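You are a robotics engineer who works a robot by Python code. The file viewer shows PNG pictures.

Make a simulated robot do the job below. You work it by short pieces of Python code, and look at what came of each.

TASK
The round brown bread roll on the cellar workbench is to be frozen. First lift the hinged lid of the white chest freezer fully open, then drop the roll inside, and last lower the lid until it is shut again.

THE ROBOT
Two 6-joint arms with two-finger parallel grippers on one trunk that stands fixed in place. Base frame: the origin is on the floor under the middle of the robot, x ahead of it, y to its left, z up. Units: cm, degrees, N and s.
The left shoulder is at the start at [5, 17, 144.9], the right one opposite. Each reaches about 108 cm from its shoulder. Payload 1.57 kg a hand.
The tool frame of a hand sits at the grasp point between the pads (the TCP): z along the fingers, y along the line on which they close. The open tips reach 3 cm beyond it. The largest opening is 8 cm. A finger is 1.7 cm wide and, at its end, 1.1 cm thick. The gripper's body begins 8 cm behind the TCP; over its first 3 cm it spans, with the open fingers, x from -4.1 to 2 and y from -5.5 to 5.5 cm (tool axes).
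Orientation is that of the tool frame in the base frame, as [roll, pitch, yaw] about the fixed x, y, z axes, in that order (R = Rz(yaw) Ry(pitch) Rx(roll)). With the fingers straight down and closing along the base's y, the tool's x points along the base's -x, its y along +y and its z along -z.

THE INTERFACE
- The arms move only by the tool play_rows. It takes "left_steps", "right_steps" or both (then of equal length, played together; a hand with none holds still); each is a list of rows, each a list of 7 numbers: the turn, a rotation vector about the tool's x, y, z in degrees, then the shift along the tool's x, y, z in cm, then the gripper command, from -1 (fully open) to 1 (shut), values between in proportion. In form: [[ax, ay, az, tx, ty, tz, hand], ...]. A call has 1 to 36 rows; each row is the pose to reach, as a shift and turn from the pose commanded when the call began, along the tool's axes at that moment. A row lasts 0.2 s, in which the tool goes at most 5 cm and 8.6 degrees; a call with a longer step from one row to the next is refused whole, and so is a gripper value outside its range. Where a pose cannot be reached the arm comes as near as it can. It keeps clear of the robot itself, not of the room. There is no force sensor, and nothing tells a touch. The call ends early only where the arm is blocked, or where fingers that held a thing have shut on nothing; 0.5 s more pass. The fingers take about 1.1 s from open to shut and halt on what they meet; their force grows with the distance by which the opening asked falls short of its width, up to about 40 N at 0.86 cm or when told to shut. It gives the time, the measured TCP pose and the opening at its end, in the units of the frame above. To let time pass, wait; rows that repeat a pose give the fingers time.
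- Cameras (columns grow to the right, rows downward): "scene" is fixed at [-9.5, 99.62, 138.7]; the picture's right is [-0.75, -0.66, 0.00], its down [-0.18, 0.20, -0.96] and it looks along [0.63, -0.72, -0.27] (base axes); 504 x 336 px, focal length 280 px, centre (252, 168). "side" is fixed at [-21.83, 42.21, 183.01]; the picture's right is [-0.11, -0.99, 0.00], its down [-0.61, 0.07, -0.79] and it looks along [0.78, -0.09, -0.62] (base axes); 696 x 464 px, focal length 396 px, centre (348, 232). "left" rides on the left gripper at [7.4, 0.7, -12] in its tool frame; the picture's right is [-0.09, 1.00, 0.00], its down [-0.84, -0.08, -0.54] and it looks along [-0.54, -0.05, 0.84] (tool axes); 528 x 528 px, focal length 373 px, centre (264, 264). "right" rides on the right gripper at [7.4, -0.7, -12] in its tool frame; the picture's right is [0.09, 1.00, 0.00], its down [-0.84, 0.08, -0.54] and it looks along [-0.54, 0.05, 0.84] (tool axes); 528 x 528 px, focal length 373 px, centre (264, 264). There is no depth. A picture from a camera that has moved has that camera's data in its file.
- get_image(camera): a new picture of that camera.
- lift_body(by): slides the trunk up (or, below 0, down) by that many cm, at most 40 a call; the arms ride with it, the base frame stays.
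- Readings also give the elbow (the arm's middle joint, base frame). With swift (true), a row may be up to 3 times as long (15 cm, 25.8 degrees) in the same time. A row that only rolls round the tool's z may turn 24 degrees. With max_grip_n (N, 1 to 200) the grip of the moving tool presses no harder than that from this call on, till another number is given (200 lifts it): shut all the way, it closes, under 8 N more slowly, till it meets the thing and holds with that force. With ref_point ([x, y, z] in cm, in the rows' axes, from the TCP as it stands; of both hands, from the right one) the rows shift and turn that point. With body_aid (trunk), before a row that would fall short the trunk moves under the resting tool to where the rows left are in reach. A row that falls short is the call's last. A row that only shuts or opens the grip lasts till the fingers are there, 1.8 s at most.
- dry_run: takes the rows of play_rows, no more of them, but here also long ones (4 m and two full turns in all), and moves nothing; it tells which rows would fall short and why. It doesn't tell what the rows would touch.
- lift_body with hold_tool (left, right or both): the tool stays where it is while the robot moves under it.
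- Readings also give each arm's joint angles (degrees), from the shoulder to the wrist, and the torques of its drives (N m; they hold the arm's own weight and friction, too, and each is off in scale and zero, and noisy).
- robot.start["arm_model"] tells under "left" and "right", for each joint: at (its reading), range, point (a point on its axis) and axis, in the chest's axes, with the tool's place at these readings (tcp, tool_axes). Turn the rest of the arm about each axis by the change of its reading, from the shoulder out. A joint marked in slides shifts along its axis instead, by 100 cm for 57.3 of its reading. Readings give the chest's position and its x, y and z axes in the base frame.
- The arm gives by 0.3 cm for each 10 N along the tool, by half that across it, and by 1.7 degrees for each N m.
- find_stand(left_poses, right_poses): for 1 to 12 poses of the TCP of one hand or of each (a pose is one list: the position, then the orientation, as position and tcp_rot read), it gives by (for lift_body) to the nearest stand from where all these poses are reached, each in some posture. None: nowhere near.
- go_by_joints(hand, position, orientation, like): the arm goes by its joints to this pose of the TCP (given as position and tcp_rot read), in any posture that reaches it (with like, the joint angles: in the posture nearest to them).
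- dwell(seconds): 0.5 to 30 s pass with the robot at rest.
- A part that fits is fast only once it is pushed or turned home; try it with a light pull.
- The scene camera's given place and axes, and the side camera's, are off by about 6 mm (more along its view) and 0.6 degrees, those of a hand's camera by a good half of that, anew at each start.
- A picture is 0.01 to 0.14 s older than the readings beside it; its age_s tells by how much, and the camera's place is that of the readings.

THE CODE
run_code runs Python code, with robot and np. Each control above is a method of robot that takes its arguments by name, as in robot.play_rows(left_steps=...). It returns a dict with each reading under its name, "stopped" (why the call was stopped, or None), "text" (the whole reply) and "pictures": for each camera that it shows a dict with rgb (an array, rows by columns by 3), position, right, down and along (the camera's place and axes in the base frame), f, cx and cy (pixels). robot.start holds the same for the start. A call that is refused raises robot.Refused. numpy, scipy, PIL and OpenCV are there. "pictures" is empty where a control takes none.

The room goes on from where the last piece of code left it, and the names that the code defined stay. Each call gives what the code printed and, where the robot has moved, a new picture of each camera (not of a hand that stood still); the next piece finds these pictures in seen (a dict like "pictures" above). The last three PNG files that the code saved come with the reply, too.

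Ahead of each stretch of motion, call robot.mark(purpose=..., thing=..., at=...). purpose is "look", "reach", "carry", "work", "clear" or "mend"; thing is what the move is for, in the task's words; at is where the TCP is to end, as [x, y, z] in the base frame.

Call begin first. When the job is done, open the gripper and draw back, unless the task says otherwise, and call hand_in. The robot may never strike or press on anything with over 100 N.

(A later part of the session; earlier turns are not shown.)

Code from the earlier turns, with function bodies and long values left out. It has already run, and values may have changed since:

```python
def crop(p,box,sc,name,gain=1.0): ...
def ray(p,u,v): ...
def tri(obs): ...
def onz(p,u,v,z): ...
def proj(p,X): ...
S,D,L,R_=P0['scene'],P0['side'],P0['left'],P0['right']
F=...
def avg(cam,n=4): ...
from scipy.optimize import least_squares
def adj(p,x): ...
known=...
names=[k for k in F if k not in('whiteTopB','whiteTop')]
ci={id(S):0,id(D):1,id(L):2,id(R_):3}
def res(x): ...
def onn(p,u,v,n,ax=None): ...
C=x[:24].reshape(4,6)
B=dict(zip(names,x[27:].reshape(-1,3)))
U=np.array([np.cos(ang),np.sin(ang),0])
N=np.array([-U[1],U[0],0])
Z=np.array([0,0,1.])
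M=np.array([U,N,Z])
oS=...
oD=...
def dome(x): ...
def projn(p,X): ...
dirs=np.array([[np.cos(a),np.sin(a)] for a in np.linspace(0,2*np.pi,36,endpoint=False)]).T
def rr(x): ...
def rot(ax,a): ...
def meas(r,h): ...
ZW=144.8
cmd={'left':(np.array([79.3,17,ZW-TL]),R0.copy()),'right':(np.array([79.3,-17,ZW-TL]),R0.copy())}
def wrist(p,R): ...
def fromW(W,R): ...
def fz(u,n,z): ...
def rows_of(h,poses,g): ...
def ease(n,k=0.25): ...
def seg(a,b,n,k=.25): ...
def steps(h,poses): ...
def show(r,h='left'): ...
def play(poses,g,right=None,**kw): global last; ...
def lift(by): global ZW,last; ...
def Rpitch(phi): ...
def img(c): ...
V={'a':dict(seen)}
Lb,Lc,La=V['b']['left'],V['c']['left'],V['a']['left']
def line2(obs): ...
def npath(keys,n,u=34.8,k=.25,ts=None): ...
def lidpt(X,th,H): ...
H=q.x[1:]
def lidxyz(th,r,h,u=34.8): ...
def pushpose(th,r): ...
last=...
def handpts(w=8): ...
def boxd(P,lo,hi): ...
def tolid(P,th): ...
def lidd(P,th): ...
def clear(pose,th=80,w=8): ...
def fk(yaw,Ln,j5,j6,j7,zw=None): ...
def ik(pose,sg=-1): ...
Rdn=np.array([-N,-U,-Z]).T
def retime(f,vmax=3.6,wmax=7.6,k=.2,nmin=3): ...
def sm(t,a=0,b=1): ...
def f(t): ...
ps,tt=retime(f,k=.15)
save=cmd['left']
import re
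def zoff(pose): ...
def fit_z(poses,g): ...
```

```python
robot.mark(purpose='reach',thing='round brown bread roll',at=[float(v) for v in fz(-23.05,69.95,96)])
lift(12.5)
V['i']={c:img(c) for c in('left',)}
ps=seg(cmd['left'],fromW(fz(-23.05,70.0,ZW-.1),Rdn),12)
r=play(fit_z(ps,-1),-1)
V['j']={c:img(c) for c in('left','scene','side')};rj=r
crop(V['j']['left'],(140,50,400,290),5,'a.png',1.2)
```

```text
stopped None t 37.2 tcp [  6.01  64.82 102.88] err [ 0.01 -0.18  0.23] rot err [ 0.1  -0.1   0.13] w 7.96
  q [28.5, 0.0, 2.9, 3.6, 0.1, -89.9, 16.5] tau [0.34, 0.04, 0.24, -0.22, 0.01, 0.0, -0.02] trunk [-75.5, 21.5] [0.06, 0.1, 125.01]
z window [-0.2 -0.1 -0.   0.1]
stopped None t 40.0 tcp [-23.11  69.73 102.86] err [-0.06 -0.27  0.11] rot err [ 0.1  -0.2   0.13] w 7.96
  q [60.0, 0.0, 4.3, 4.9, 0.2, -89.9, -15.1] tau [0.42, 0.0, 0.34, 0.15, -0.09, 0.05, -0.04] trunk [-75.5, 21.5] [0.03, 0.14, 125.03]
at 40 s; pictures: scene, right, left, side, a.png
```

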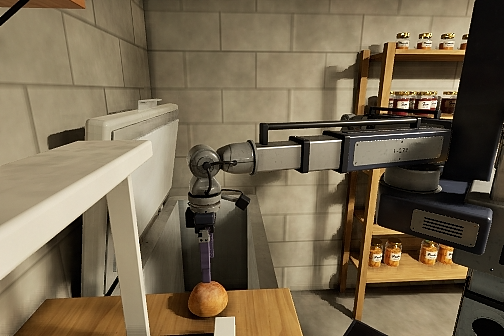

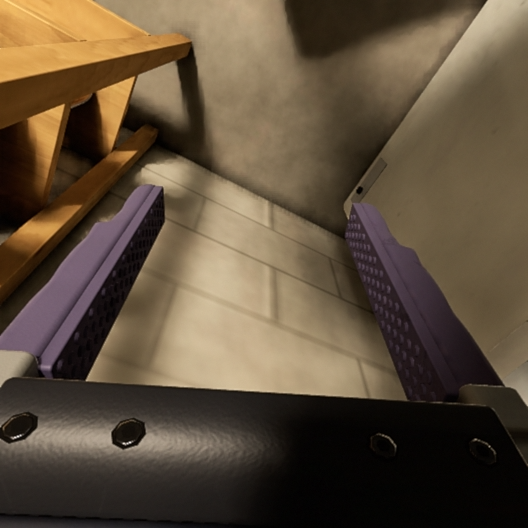

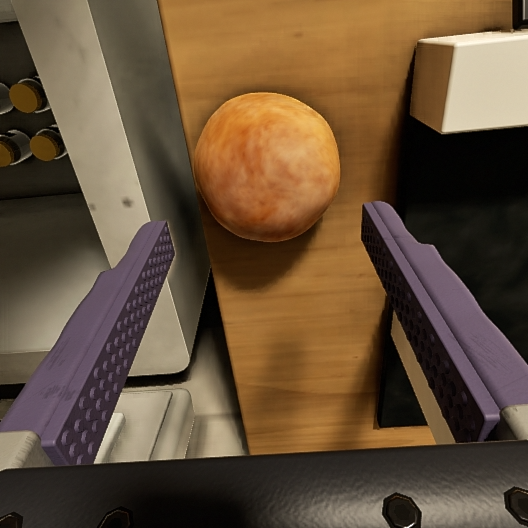

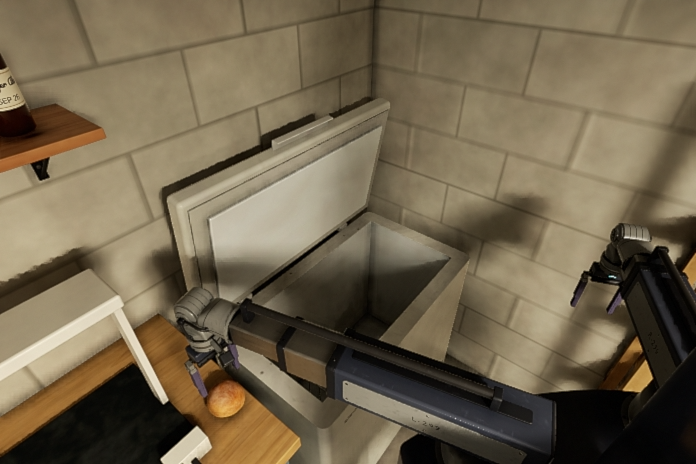

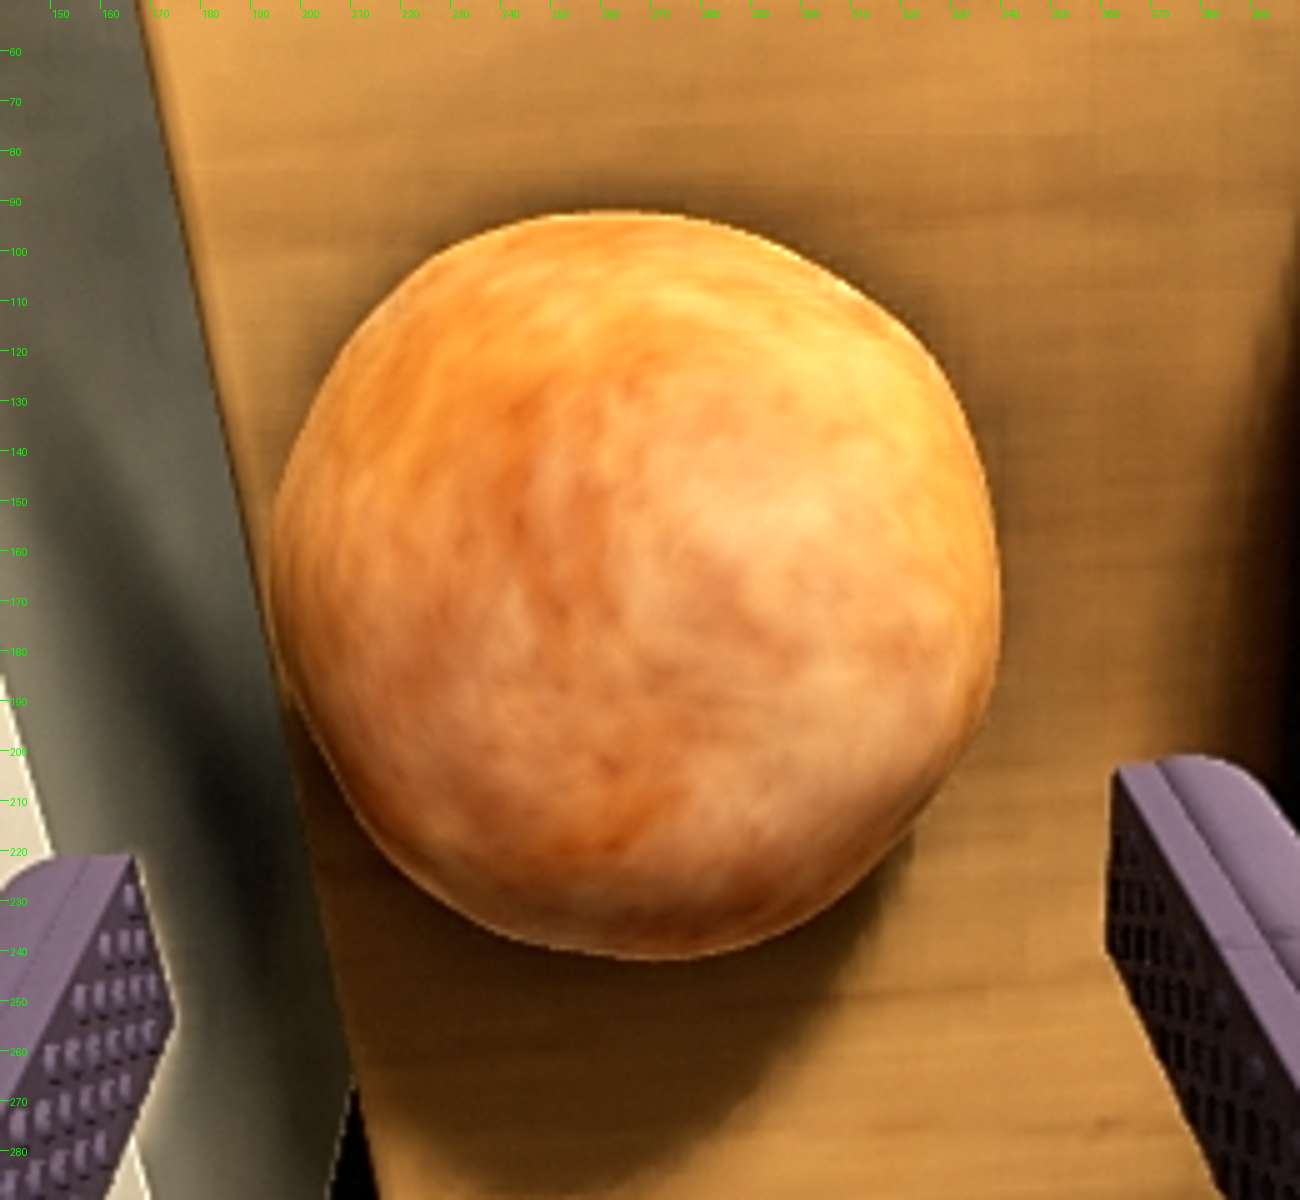

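```python
oL=np.array([(620,210),(700,217),(780,243),(850,282),(910,325),(950,380),(980,460),(997,550),(1001,610),(990,690),(960,760),(920,820),(860,882),(790,927),(720,954),(660,962),(580,953),(510,937),(440,900),(385,858),(340,795),(295,705),(272,620),(270,550),(283,480),(310,410),(350,345),(410,278),(470,240),(540,217)])/5+[140,50]
Lj=V['j']['left'];Lh=V['h']['left'];Li=V['i']['left']
F2={k:[(ci[id(p)],p,u,v) for p,u,v in F[k]] for k in names if k!='roll'}
for p,k,u,v in [(Lb,'spotI',243,179.5),(Lb,'spotG',308,162.7),(Lb,'spotH',303.5,131),(Lb,'spotD',254.7,12),(Lb,'spotF',333,133),(Lb,'spotE',352,116),(La,'spotE',167.3,117.7),(La,'spotF',129.7,130.5),(La,'spotG',85.5,153),(La,'spotH',70.5,128.7),(Lj,'box1',442.5,133.5),(Lj,'box2',452,47)]:F2[k].append((2,p,u,v))
n2=list(F2)
pj,Rj=meas(rj,'left')
tipobs=[((.85,1),(363,203.3)),((-.85,1),(361,240)),((.85,-1),(166.3,221.2)),((-.85,-1),(175,254))]
def res2(x):
    C=x[:24].reshape(4,6);X=x[30:].reshape(-1,3);r=[];cache={}
    def cam(i,p):
        if id(p) not in cache:cache[id(p)]=adj(p,C[i])
        return cache[id(p)]
    for i in range(4):
        f=1 if i<2 else .6
        r+=list(C[i,:3]/(.45*f))+list(C[i,3:]/(np.array([.45,.45,.8])*f))
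    for Xk,ob in known:
        for p,u,v in ob:r+=list((proj(cam(ci[id(p)],p),Xk)-[u,v])/.6)
    for (tx,sg),uv in tipobs:r+=list((proj(cam(2,Lj),pj+Rj@[tx*x[29],sg*x[27],x[28]])-uv)/1.)
    r+=[(x[27]-3.98)/.08,(x[28]-3)/.25,(x[29]-1)/.05]
    for k,Xk in zip(n2,X):
        sg=.4 if k.startswith('spot') else (2.5 if k.startswith('lid') else 1.5 if k.startswith(('wall','roll')) else .7)
        for i,p,u,v in F2[k]:r+=list((proj(cam(i,p),Xk)-[u,v])/(sg if i<2 else max(sg,1.2 if k[0]=='s' else 2.5)))
        if k.startswith('spot'):r.append((Xk[2]-x[24])/.03)
        if k.startswith('lid'):r.append((Xk[2]-x[24]+.3)/.2)
        if k.startswith('bench'):r.append((Xk[2]-x[25])/.05)
        if k in('hNo','hNi','hFo','hFi'):r.append((Xk[2]-x[26])/.05)
    return np.array(r)
sol2=least_squares(res2,np.r_[C.ravel(),85.2,90,83.3,4,3,1,np.concatenate([B[k] for k in n2])],loss='soft_l1')
C3=sol2.x[:24].reshape(4,6);print(C3,sol2.x[24:30],sol2.cost)
zb=sol2.x[25]
S3,D3,j3=adj(S,C3[0]),adj(D,C3[1]),adj(Lj,C3[2])
def rr(x):
    X=dome(x)+Z*(zb-90.06);return np.concatenate([((projn(p,X)@dirs).max(0)-(o@dirs).max(0))*w for p,o,w in((S3,oS,1),(D3,oD,1),(j3,oL,.4))])
q=least_squares(rr,[-23,70,4.5,4.2,.5,1.5,4],diff_step=1e-3);print(q.x,q.cost)
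O=np.array([M@onz(j3,u,v,zb+1.7) for u,v in oL])[:,:2]
for a in range(0,180,15):
    d=np.array([np.cos(np.radians(a)),np.sin(np.radians(a))]);print(a,round(np.ptp(O@d),2),end=' | ')
print('\nbench edge',M@onz(j3,168,50,zb),M@onz(j3,216,290,zb),M@onz(j3,247,452,zb))
crop(Li,(0,0,528,528),2,'a.png',1.5)
```

```text
[[ 0.12  0.08 -0.08  0.07  0.33 -1.13]
 [ 0.3   0.17 -0.14 -0.26 -0.31  0.17]
 [ 0.42  0.08  0.18 -0.25 -0.41  0.75]
 [-0.14  0.11  0.01  0.12  0.15  0.12]] [84.94 89.85 83.12  4.06  2.79  0.98] 12.786907937766276
[-23.2   70.05   4.49   4.54   0.47   1.31   4.5 ] 8.002869323972948
0 9.04 | 15 8.98 | 30 9.26 | 45 9.37 | 60 9.4 | 75 9.45 | 90 9.58 | 105 9.62 | 120 9.5 | 135 9.29 | 150 9.18 | 165 9.16 | 
bench edge [-18.21  63.1   89.85] [-18.19  80.03  89.85] [-17.99 103.03  89.85]
at 40 s; pictures: a.png
```

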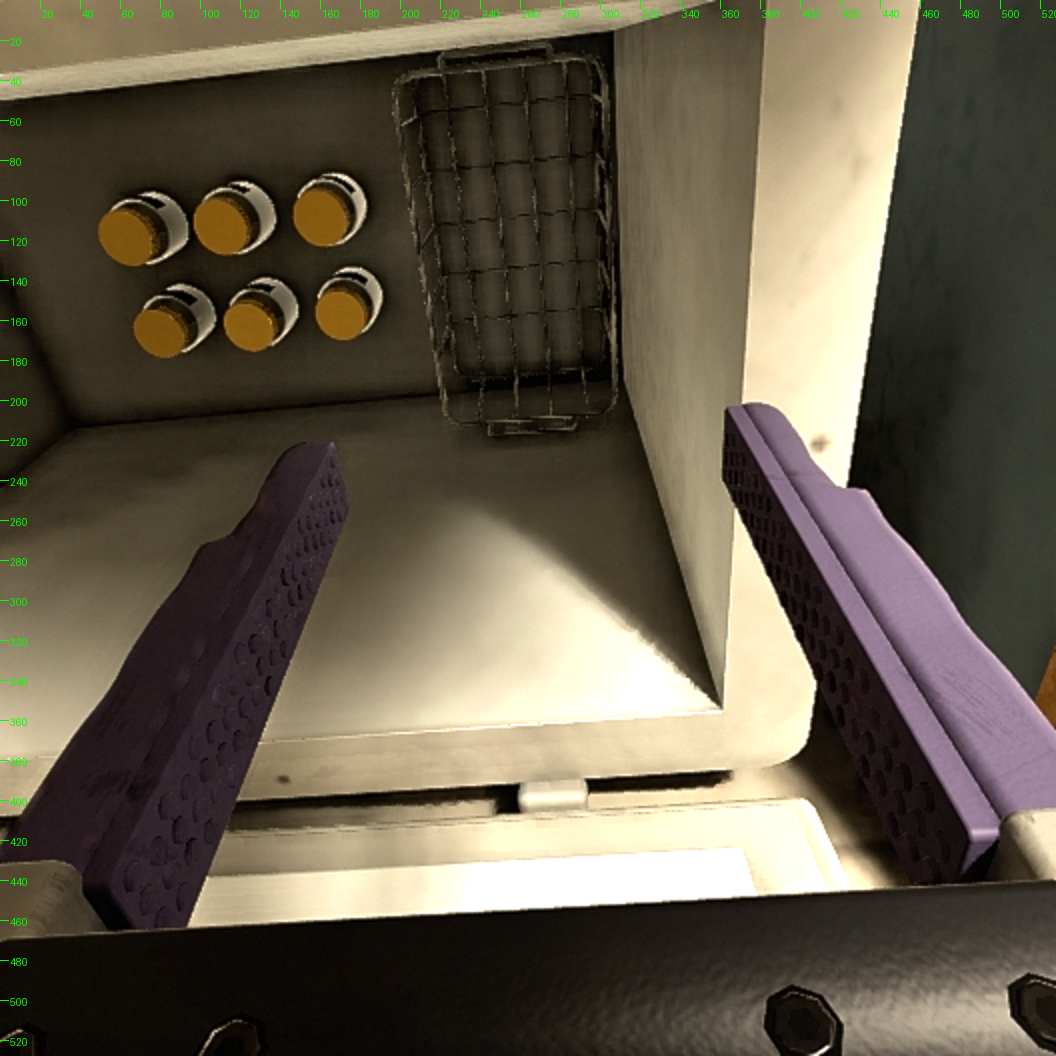

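```python
tg,eg=np.meshgrid(np.linspace(0,2*np.pi,96,endpoint=False),np.linspace(-np.pi/2,np.pi/2,81),indexing='ij')
nx,ny,nz=np.cos(tg)*np.cos(eg),np.sin(tg)*np.cos(eg),np.sin(eg)
bas=[]
for m in range(0,6):
    for kz in range(0,3):
        if m+kz<2 or m+kz>5:continue
        for fn in((np.cos,np.sin) if m else (np.cos,)):bas.append(np.cos(eg)**m*fn(m*tg)*nz**kz)
bas=np.array(bas)
def shape(x):
    cu,cn,a,h1,h2=x[:5];sc=1+np.tensordot(x[9:],bas,1)
    return np.stack([cu+a*nx*sc,cn+a*ny*sc,zb+h1+np.where(nz>0,h2*sc,h1)*nz],-1)
def r3(x):
    X=shape(x).reshape(-1,3)@M
    return np.concatenate([((projn(p,X)@dirs).max(0)-((o+of)@dirs).max(0))*w for p,o,w,of in((S3,oS,1/.4,x[5:7]),(D3,oD,1/.4,x[7:9]),(j3,oL,1/.8,0))]+[x[9:]/.03,x[5:9]/.6,[(x[3]-1.5)/.5]])
q3=least_squares(r3,np.r_[-23.2,70,4.5,1.3,4.5,np.zeros(4+len(bas))]);print(q3.x[:9],q3.cost)
X=shape(q3.x)
def section(z):
    return np.array([[np.interp(z,X[i,:,2],X[i,:,k]) for k in(0,1)] for i in range(96)])
for a in(-30,-15,0,10,20,30,45,60,90):
    d=np.array([np.cos(np.radians(a)),np.sin(np.radians(a))])
    print(a,[round(float(np.ptp(section(z)@d)),2) for z in(91.3,92,92.5,93,93.5,94)],section(93)[(section(93)@d).argmax()],section(93)[(section(93)@d).argmin()])
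h3,i3=adj(Lh,C3[2]),adj(Li,C3[2])
print('floor corner',M@tri([(h3,319,209),(i3,311,190)])[0],'basket',M@tri([(h3,222,237),(i3,225,211),(D3,295,369)])[0])
zr=tri([(h3,222,237),(i3,225,211),(D3,295,369)])[0][2]
for uv in((190,42),(306,30),(314,228),(222,237)):print(M@onz(h3,*uv,zr))
print('inner rim',M@onz(i3,361,354,78.8),M@onz(D3,322.5,402,78.8))
```

```text
[-23.26  70.08   4.51   1.49   4.26  -0.16  -0.14  -0.6   -0.63] 17.463814353813685
-30 [9.01, 8.93, 8.72, 8.35, 7.83, 7.1] [-19.6   67.97] [-26.84  72.15]
-15 [8.97, 8.88, 8.66, 8.31, 7.79, 7.09] [-19.19  68.99] [-27.14  71.4 ]
0 [8.94, 8.84, 8.62, 8.27, 7.77, 7.08] [-19.05  70.08] [-27.32  70.08]
10 [8.92, 8.83, 8.62, 8.27, 7.77, 7.08] [-19.1   70.63] [-27.26  69.29]
20 [8.89, 8.82, 8.62, 8.28, 7.79, 7.1] [-19.3   71.43] [-27.06  68.51]
30 [8.86, 8.81, 8.62, 8.29, 7.8, 7.12] [-19.66  72.16] [-26.7   67.78]
45 [8.88, 8.83, 8.64, 8.3, 7.81, 7.11] [-20.32  73.02] [-26.2   67.15]
60 [8.96, 8.87, 8.65, 8.29, 7.78, 7.06] [-21.18  73.69] [-25.32  66.51]
90 [9.17, 8.99, 8.7, 8.28, 7.71, 6.96] [-23.26  74.24] [-22.99  65.96]
floor corner [-4.02 95.43 19.29] basket [17.85 93.54 32.74]
[17.39 58.37 32.74]
[-1.05 58.47 32.74]
[-1.56 93.36 32.74]
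[17.71 93.67 32.74]
inner rim [-4.  95.3 78.8] [-4.09 56.12 78.8 ]
at 40 s; pictures: none, as the robot has not moved
```

```python
r=lift(-6.9)
V['k']={c:img(c) for c in('left','scene','side')}
crop(V['k']['scene'],(165,250,255,330),10,'a.png',1.3)
```

```text
stopped None t 41.4 tcp [-23.24  69.71  95.99] err [-0.19 -0.29  0.14] rot err [ 0.1  -0.1   0.13] w 7.96
  q [60.0, 0.0, 4.3, 4.9, 0.1, -89.9, -15.1] tau [0.18, 0.0, 0.23, -0.12, 0.07, -0.06, -0.02] trunk [-68.6, 28.4] [-0.05, -0.03, 118.07]
at 41 s; pictures: scene, right, left, side, a.png
```

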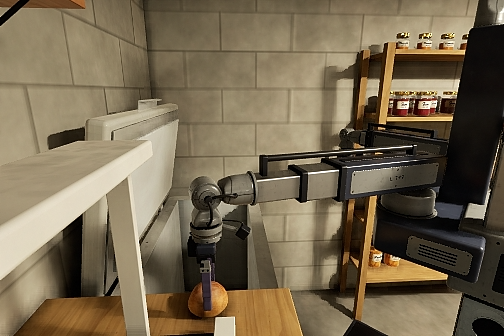

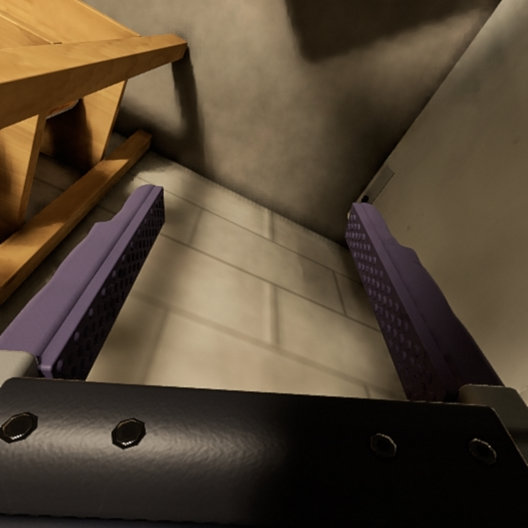

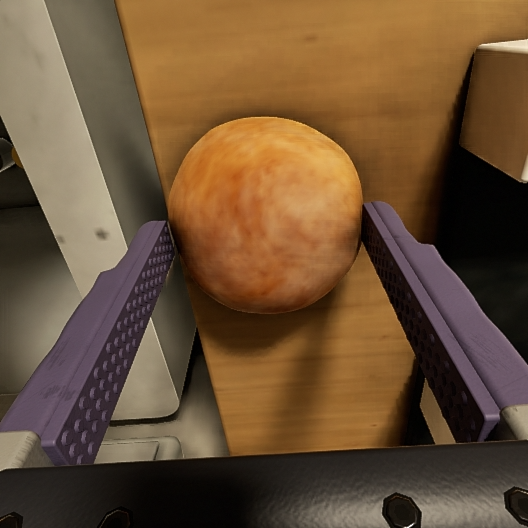

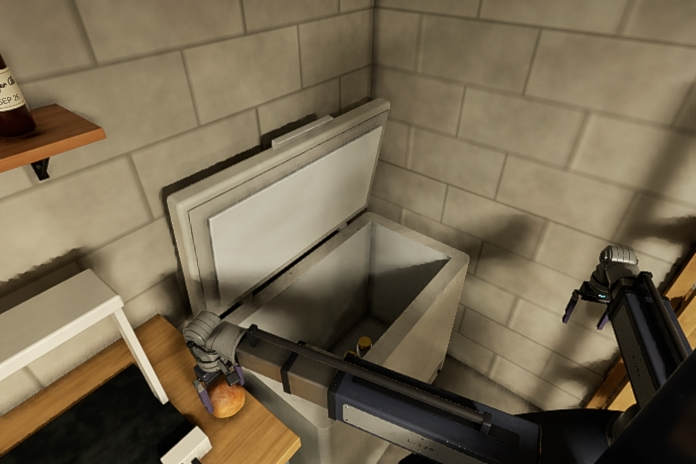

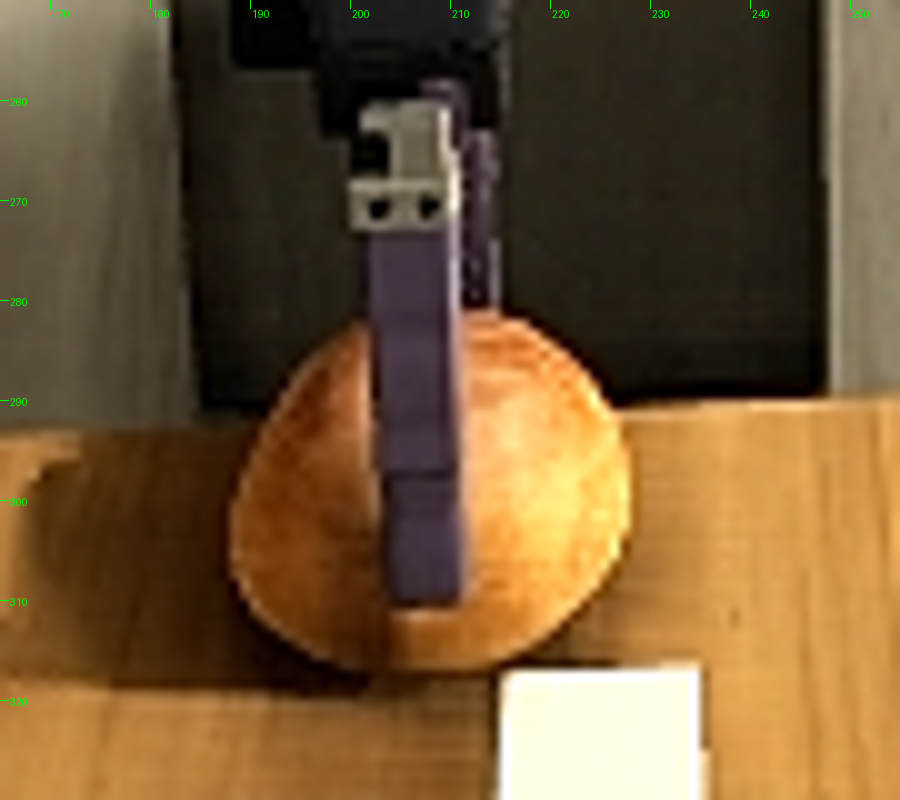

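```python
crop(V['k']['left'],(140,105,400,325),6,'a.png',1.4)
k3=adj(V['k']['left'],C3[2]);Pp=projn(k3,X.reshape(-1,3)@M);print(Pp.min(0),Pp.max(0))
```

```text
[170.11 117.3 ] [366.45 312.52]
at 41 s; pictures: a.png
```

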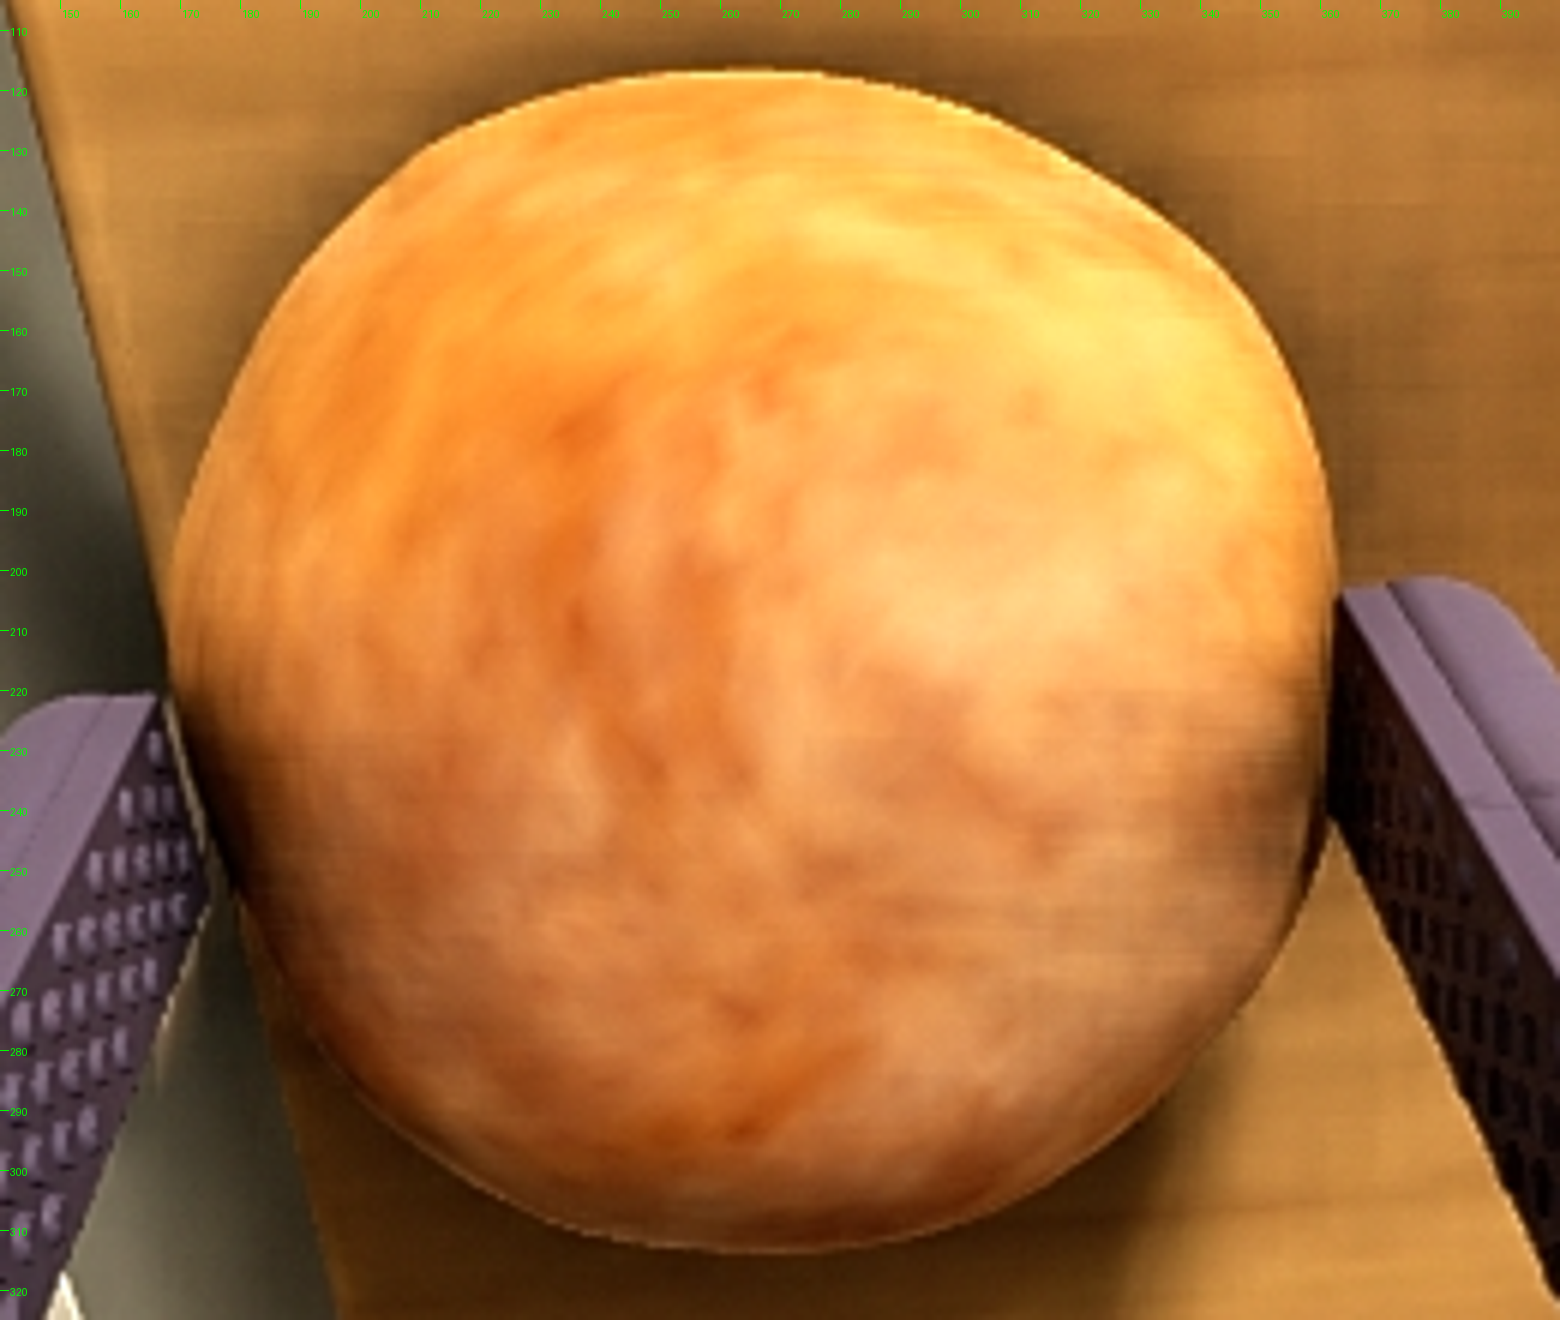

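```python
r=lift(-0.55)
r=play([cmd['left']],1,max_grip_n=10)
V['l']={c:img(c) for c in('left','scene')}
crop(V['l']['left'],(140,105,400,345),5,'a.png',1.4)
```

```text
stopped None t 42.2 tcp [-23.27  69.75  95.5 ] err [-0.22 -0.25  0.2 ] rot err [ 0.1  -0.1   0.03] w 7.96
  q [59.9, 0.0, 4.3, 4.9, 0.0, -89.9, -15.0] tau [0.17, 0.01, 0.08, 0.03, 0.09, -0.05, -0.05] trunk [-68.1, 28.9] [-0.05, 0.0, 117.54]
stopped None t 47.7 tcp [-23.29  69.79  95.5 ] err [-0.24 -0.21  0.2 ] rot err [-0.1   0.1  -0.07] w 2.26
  q [59.9, 0.0, 4.4, 5.0, -0.2, -90.0, -15.0] tau [0.21, -0.02, -0.2, -0.24, 0.02, 0.0, -0.01] trunk [-68.1, 28.9] [-0.05, 0.0, 117.54]
at 48 s; pictures: scene, right, left, side, a.png
```

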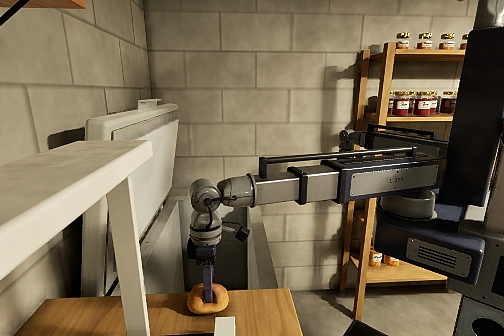

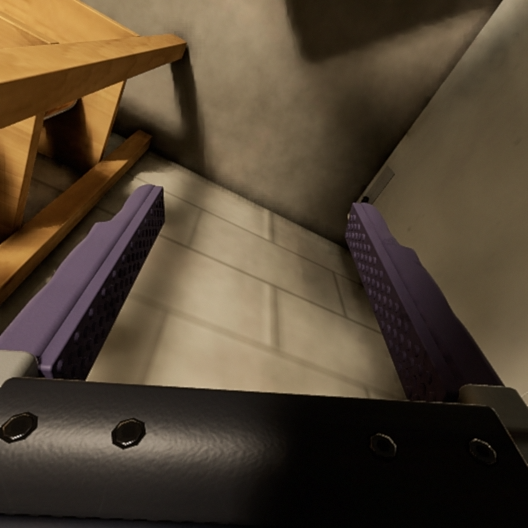

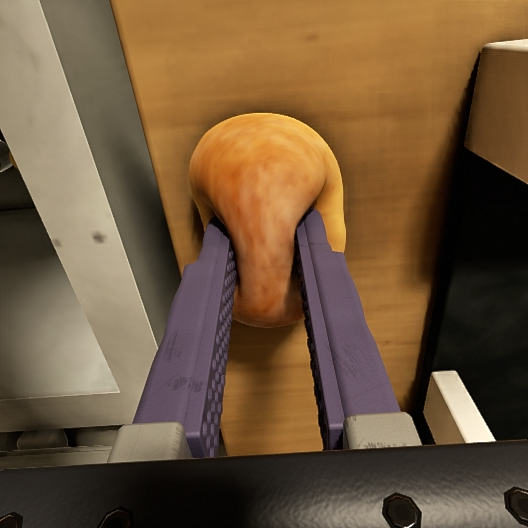

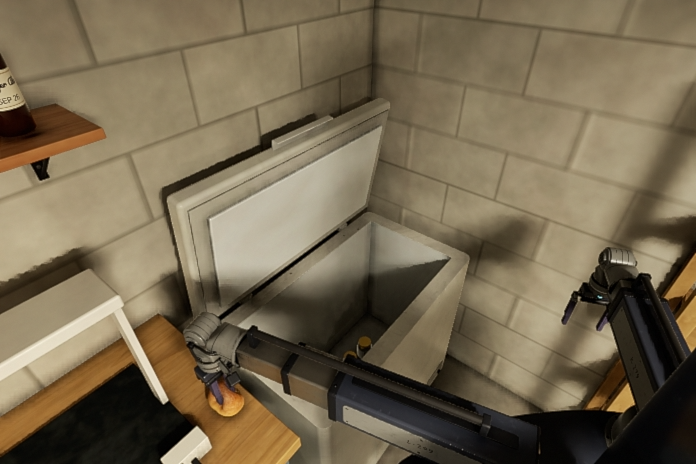

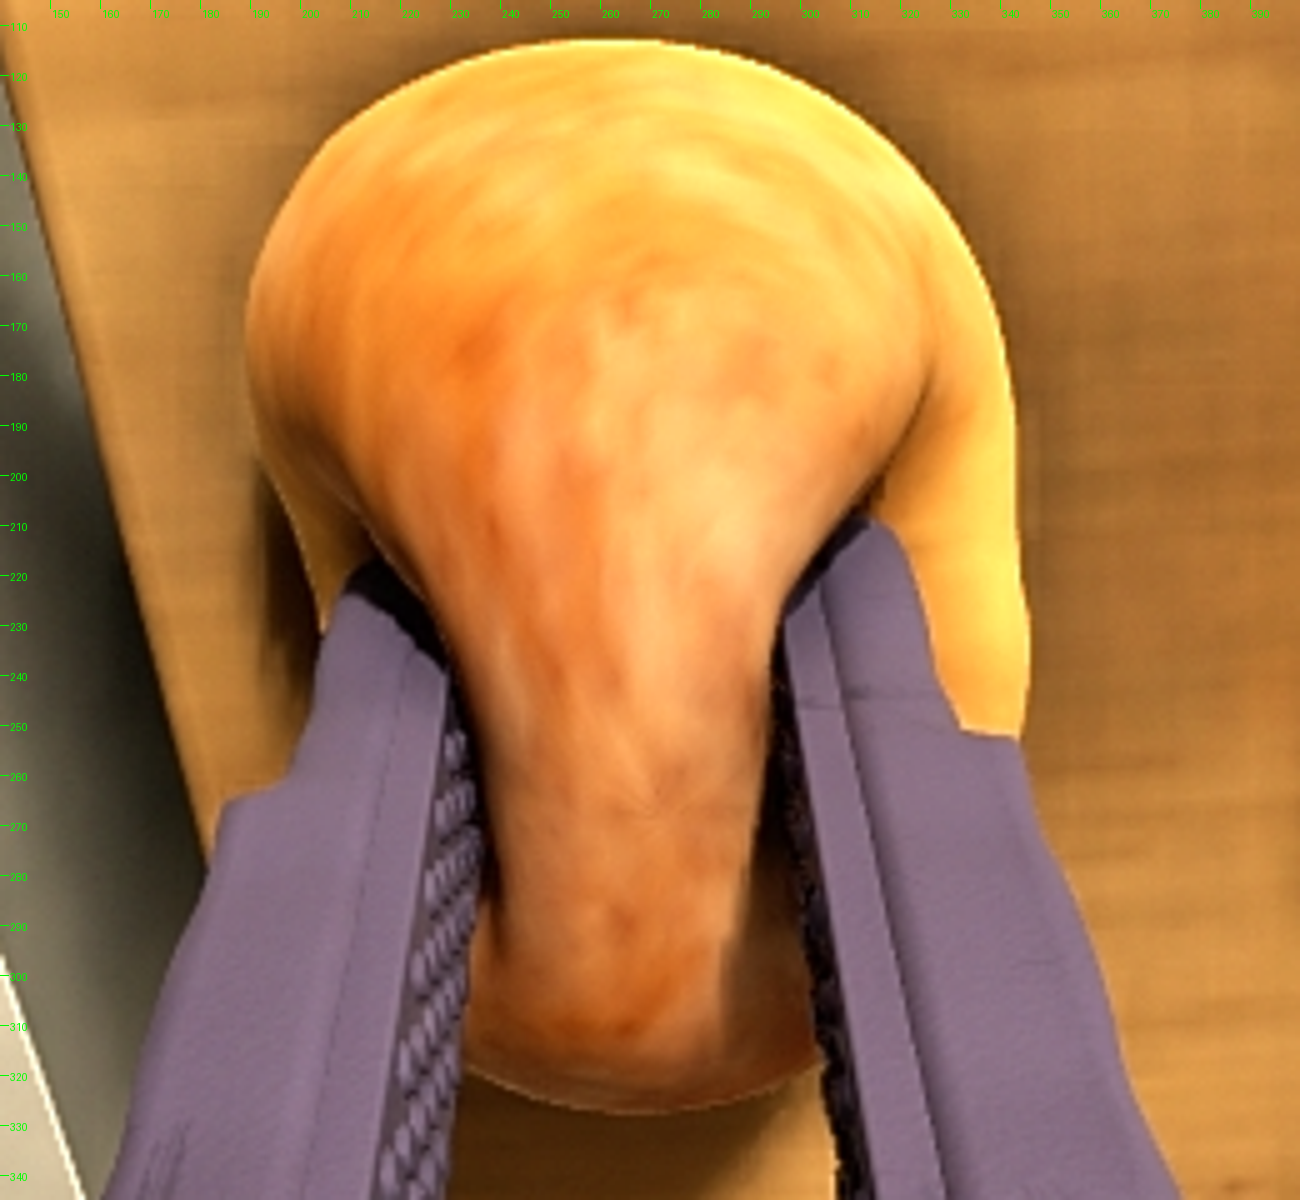

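```python
G=1-2*3.8/8
robot.mark(purpose='carry',thing='round brown bread roll',at=[float(v) for v in fz(8,75,68)])
r=play([cmd['left']],G)
r=lift(3.5)
V['m']={c:img(c) for c in('left','scene')}
crop(V['m']['scene'],(165,240,255,330),9,'a.png',1.3)
```

```text
stopped None t 48.5 tcp [-23.12  69.84  95.41] err [-0.07 -0.16  0.11] rot err [-0.1   0.1  -0.07] w 3.8
  q [59.8, 0.0, 4.4, 5.0, -0.2, -90.0, -14.9] tau [-0.13, 0.0, 0.15, 0.05, 0.04, -0.03, 0.0] trunk [-68.1, 28.9] [-0.05, 0.0, 117.54]
stopped None t 49.6 tcp [-23.17  69.84  98.96] err [-0.12 -0.16  0.16] rot err [-0.1   0.1  -0.07] w 3.82
  q [59.9, 0.0, 4.4, 5.0, -0.1, -90.0, -15.0] tau [0.4, 0.01, 0.27, 0.17, -0.03, -0.04, -0.02] trunk [-71.6, 25.4] [-0.09, 0.01, 120.95]
at 50 s; pictures: scene, right, left, side, a.png
```

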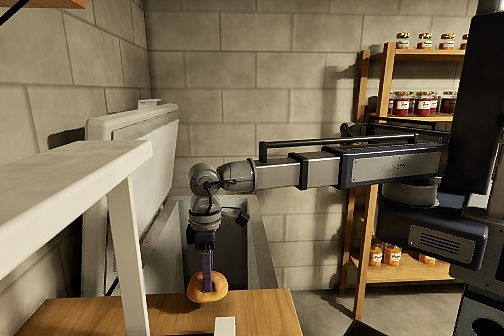

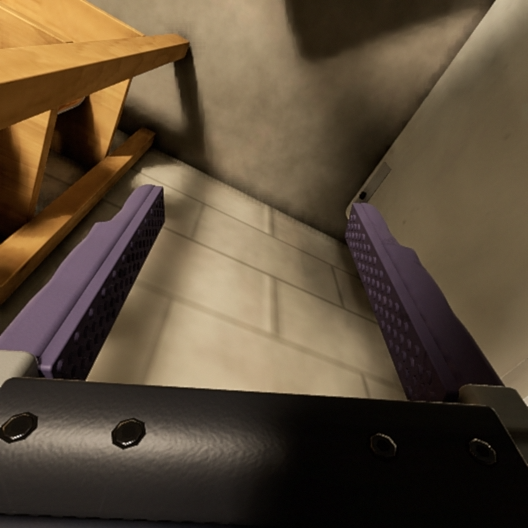

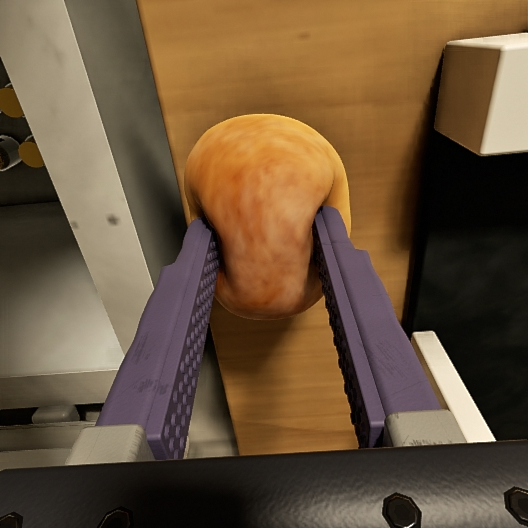

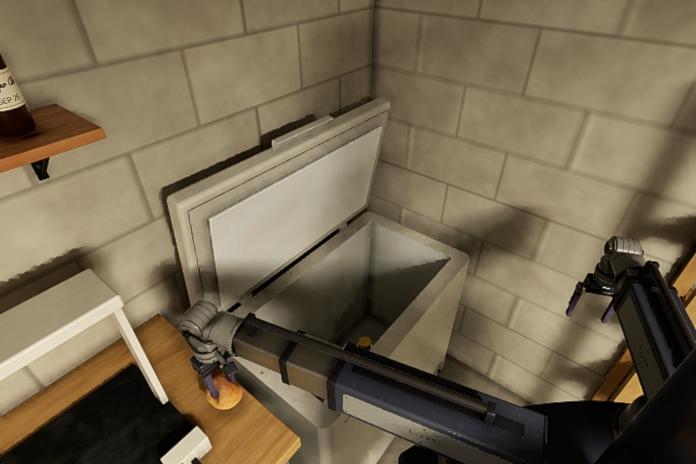

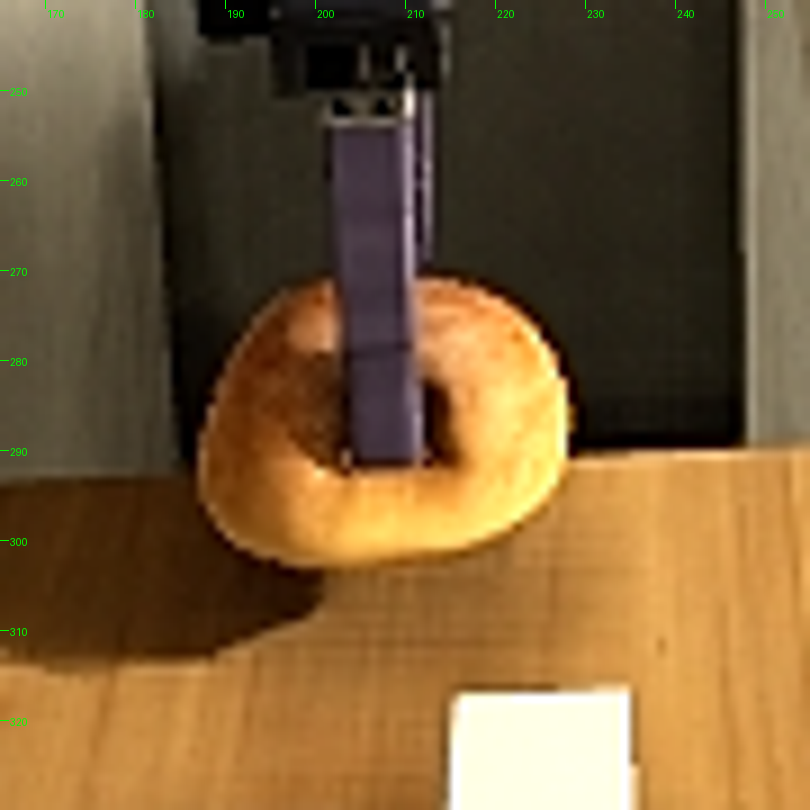

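```python
robot.mark(purpose='carry',thing='round brown bread roll',at=[float(v) for v in fz(8,75,71.4)])
ps=seg(cmd['left'],fromW(fz(8,75,ZW-.15),Rdn),13,.35)
r=play(fit_z(ps,G),G)
r=lift(93.4-ZW)
```

```text
z window [-0.1 -0.   0.1  0.2]
stopped None t 53.1 tcp [ 8.01 74.77 98.96] err [ 0.01 -0.23  0.11] rot err [-0.1   0.1  -0.07] w 3.82
  q [29.3, 0.0, 5.9, 6.4, -0.1, -90.1, 15.6] tau [-0.37, -0.01, -0.13, 0.13, 0.0, -0.01, 0.02] trunk [-71.6, 25.4] [-0.05, -0.02, 120.95]
stopped None t 56.7 tcp [ 7.91 74.82 71.46] err [-0.09 -0.18  0.16] rot err [-0.1   0.1  -0.07] w 3.82
  q [29.3, 0.0, 5.9, 6.4, -0.1, -90.1, 15.6] tau [-0.31, -0.04, -0.03, 0.05, -0.01, -0.01, 0.0] trunk [-44.0, 53.0] [0.06, -0.02, 93.48]
at 57 s; pictures: scene, right, left, side
```

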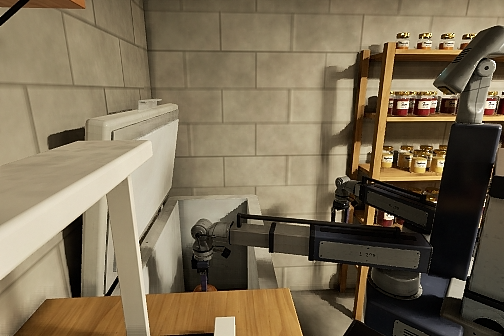

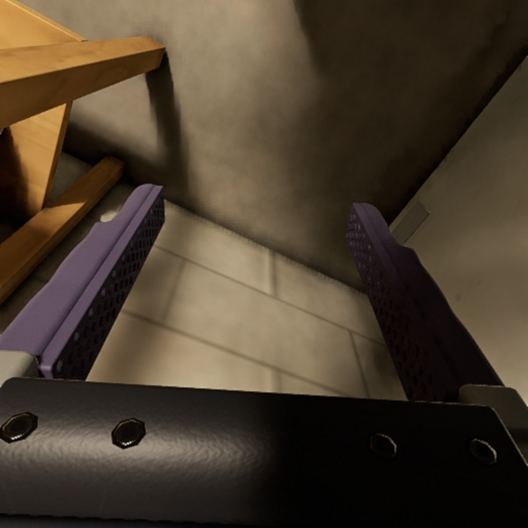

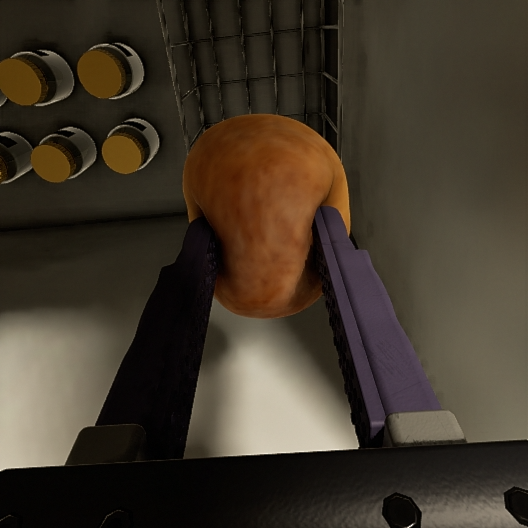

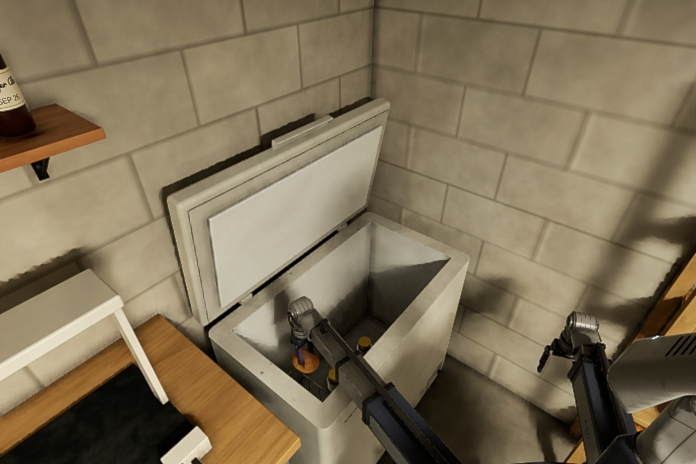

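```python
robot.mark(purpose='clear',thing='round brown bread roll (drop it inside the freezer)',at=[float(v) for v in cmd['left'][0]])
r=play([cmd['left']],-1,max_grip_n=200)
```

```text
stopped None t 57.7 tcp [ 7.91 74.86 71.46] err [-0.09 -0.14  0.16] rot err [-0.1   0.1  -0.07] w 8.0
  q [29.3, 0.0, 5.9, 6.4, -0.1, -90.1, 15.5] tau [-0.01, 0.0, 0.11, 0.06, 0.0, 0.0, 0.0] trunk [-44.0, 53.0] [0.06, -0.02, 93.48]
at 58 s; pictures: scene, left, side
```

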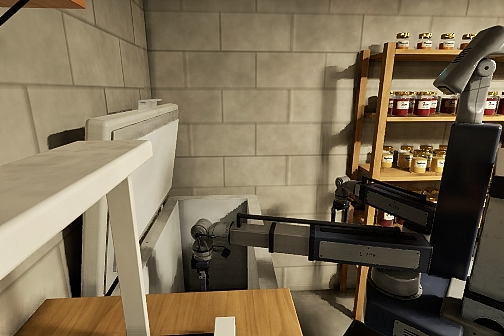

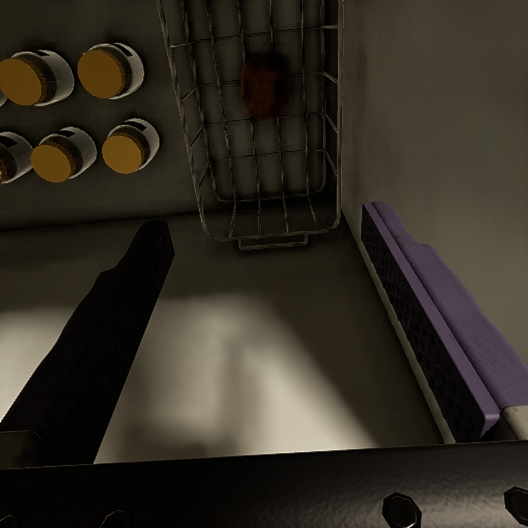

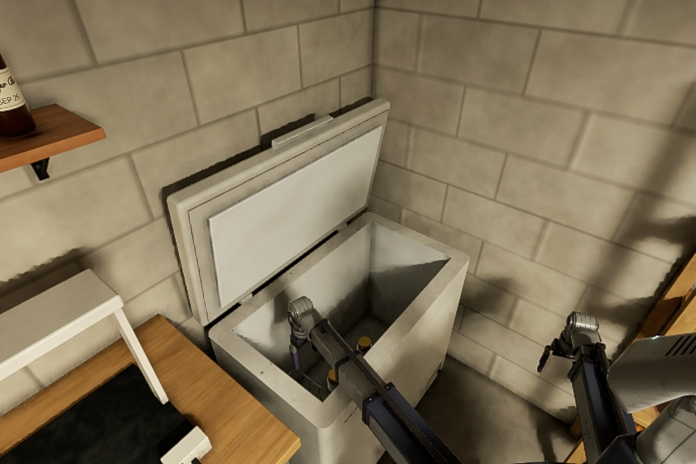

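```python
robot.mark(purpose='reach',thing='top edge of the open freezer lid',at=[float(v) for v in fz(16.5,101,132)])
lift(40)
V['n']={c:img(c) for c in('left',)}
lift(146.25-ZW)
def Rae(az,el):
    a,e=np.radians([az,el]);hd=np.cos(a)*U+np.sin(a)*N
    z=np.cos(e)*hd+np.sin(e)*Z;x=-np.sin(e)*hd+np.cos(e)*Z
    return np.array([x,np.cross(z,x),z]).T
ZP=ZW-.1
def pull(t):
    th=80+(48-80)*t
    el=-40-50*(0.22*t+0.78*t**2.3) ;az=6*(1-t)
    R=Rae(az,el);zt=ZP+25*R[2,2];hh=5.4+1.1*np.sin(np.radians(th))
    r=(zt-H[1]-hh*np.cos(np.radians(th)))/np.sin(np.radians(th))
    return fromW(lidxyz(th,r,hh,19)-25*R[:,2],R),th,r
def parts(pose,th):
    P,nf=handpts(0);d=lidd(pose[0]+P@pose[1].T,th);return d[:nf].min(),d[nf:].min()
for t in np.linspace(0,1,11):
    p,th_,r_=pull(t);print(round(th_,1),round(r_,1),M@wrist(*p),np.array(parts(p,th_)),ik(p))
crop(V['n']['left'],(100,0,400,260),3,'a.png',2.5)
```

```text
stopped None t 62.8 tcp [  7.98  74.85 111.45] err [-0.02 -0.15  0.15] rot err [-0.1   0.1  -0.07] w 8.0
  q [29.3, 0.0, 5.9, 6.5, -0.1, -90.1, 15.6] tau [-0.26, 0.0, 0.21, -0.27, 0.03, -0.02, 0.01] trunk [-84.0, 13.0] [-0.07, -0.01, 133.48]
stopped None t 64.8 tcp [  7.86  74.84 124.31] err [-0.14 -0.16  0.16] rot err [-0.1   0.1  -0.07] w 8.0
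  q [29.3, 0.0, 5.9, 6.5, -0.1, -90.1, 15.6] tau [0.04, -0.01, -0.3, -0.18, 0.0, -0.02, 0.0] trunk [-96.9, 0.1] [-0.03, 0.08, 146.21]
80.0 49.9 [ -0.05  98.29 146.15] [-0.64  1.11] [ 39.04  83.14  49.39 -80.97  97.67]
76.8 49.7 [  0.3   95.76 146.15] [-0.47  1.36] [ 38.61  80.66  48.11 -81.27  97.75]
73.6 49.5 [  0.83  93.28 146.15] [-0.27  1.51] [ 38.03  78.26  46.24 -81.54  98.02]
70.4 49.2 [  1.6   90.87 146.15] [-0.26  1.7 ] [ 37.24  75.97  43.64 -81.77  98.53]
67.2 48.8 [  2.68  88.55 146.15] [-0.27  2.08] [ 36.17  73.83  40.2  -81.99  99.36]
64.0 48.4 [  4.12  86.32 146.15] [-0.27  2.67] [ 34.76  71.86  35.86 -82.23 100.59]
60.8 48.0 [  6.    84.15 146.15] [-0.26  3.4 ] [ 32.94  70.1   30.56 -82.6  102.31]
57.6 47.8 [  8.39  81.98 146.15] [-0.24  4.25] [ 30.61  68.52  24.26 -83.25 104.61]
54.4 47.9 [ 11.34  79.67 146.15] [-0.19  5.48] [ 27.68  67.1   17.   -84.45 107.55]
51.2 48.5 [ 14.88  77.02 146.15] [-0.12  7.13] [ 24.05  65.74   8.85 -86.55 111.15]
48.0 50.1 [ 19.    73.69 146.15] [-0.02  8.31] [ 19.55  64.29   0.   -90.   115.31]
at 65 s; pictures: scene, right, left, side, a.png
```

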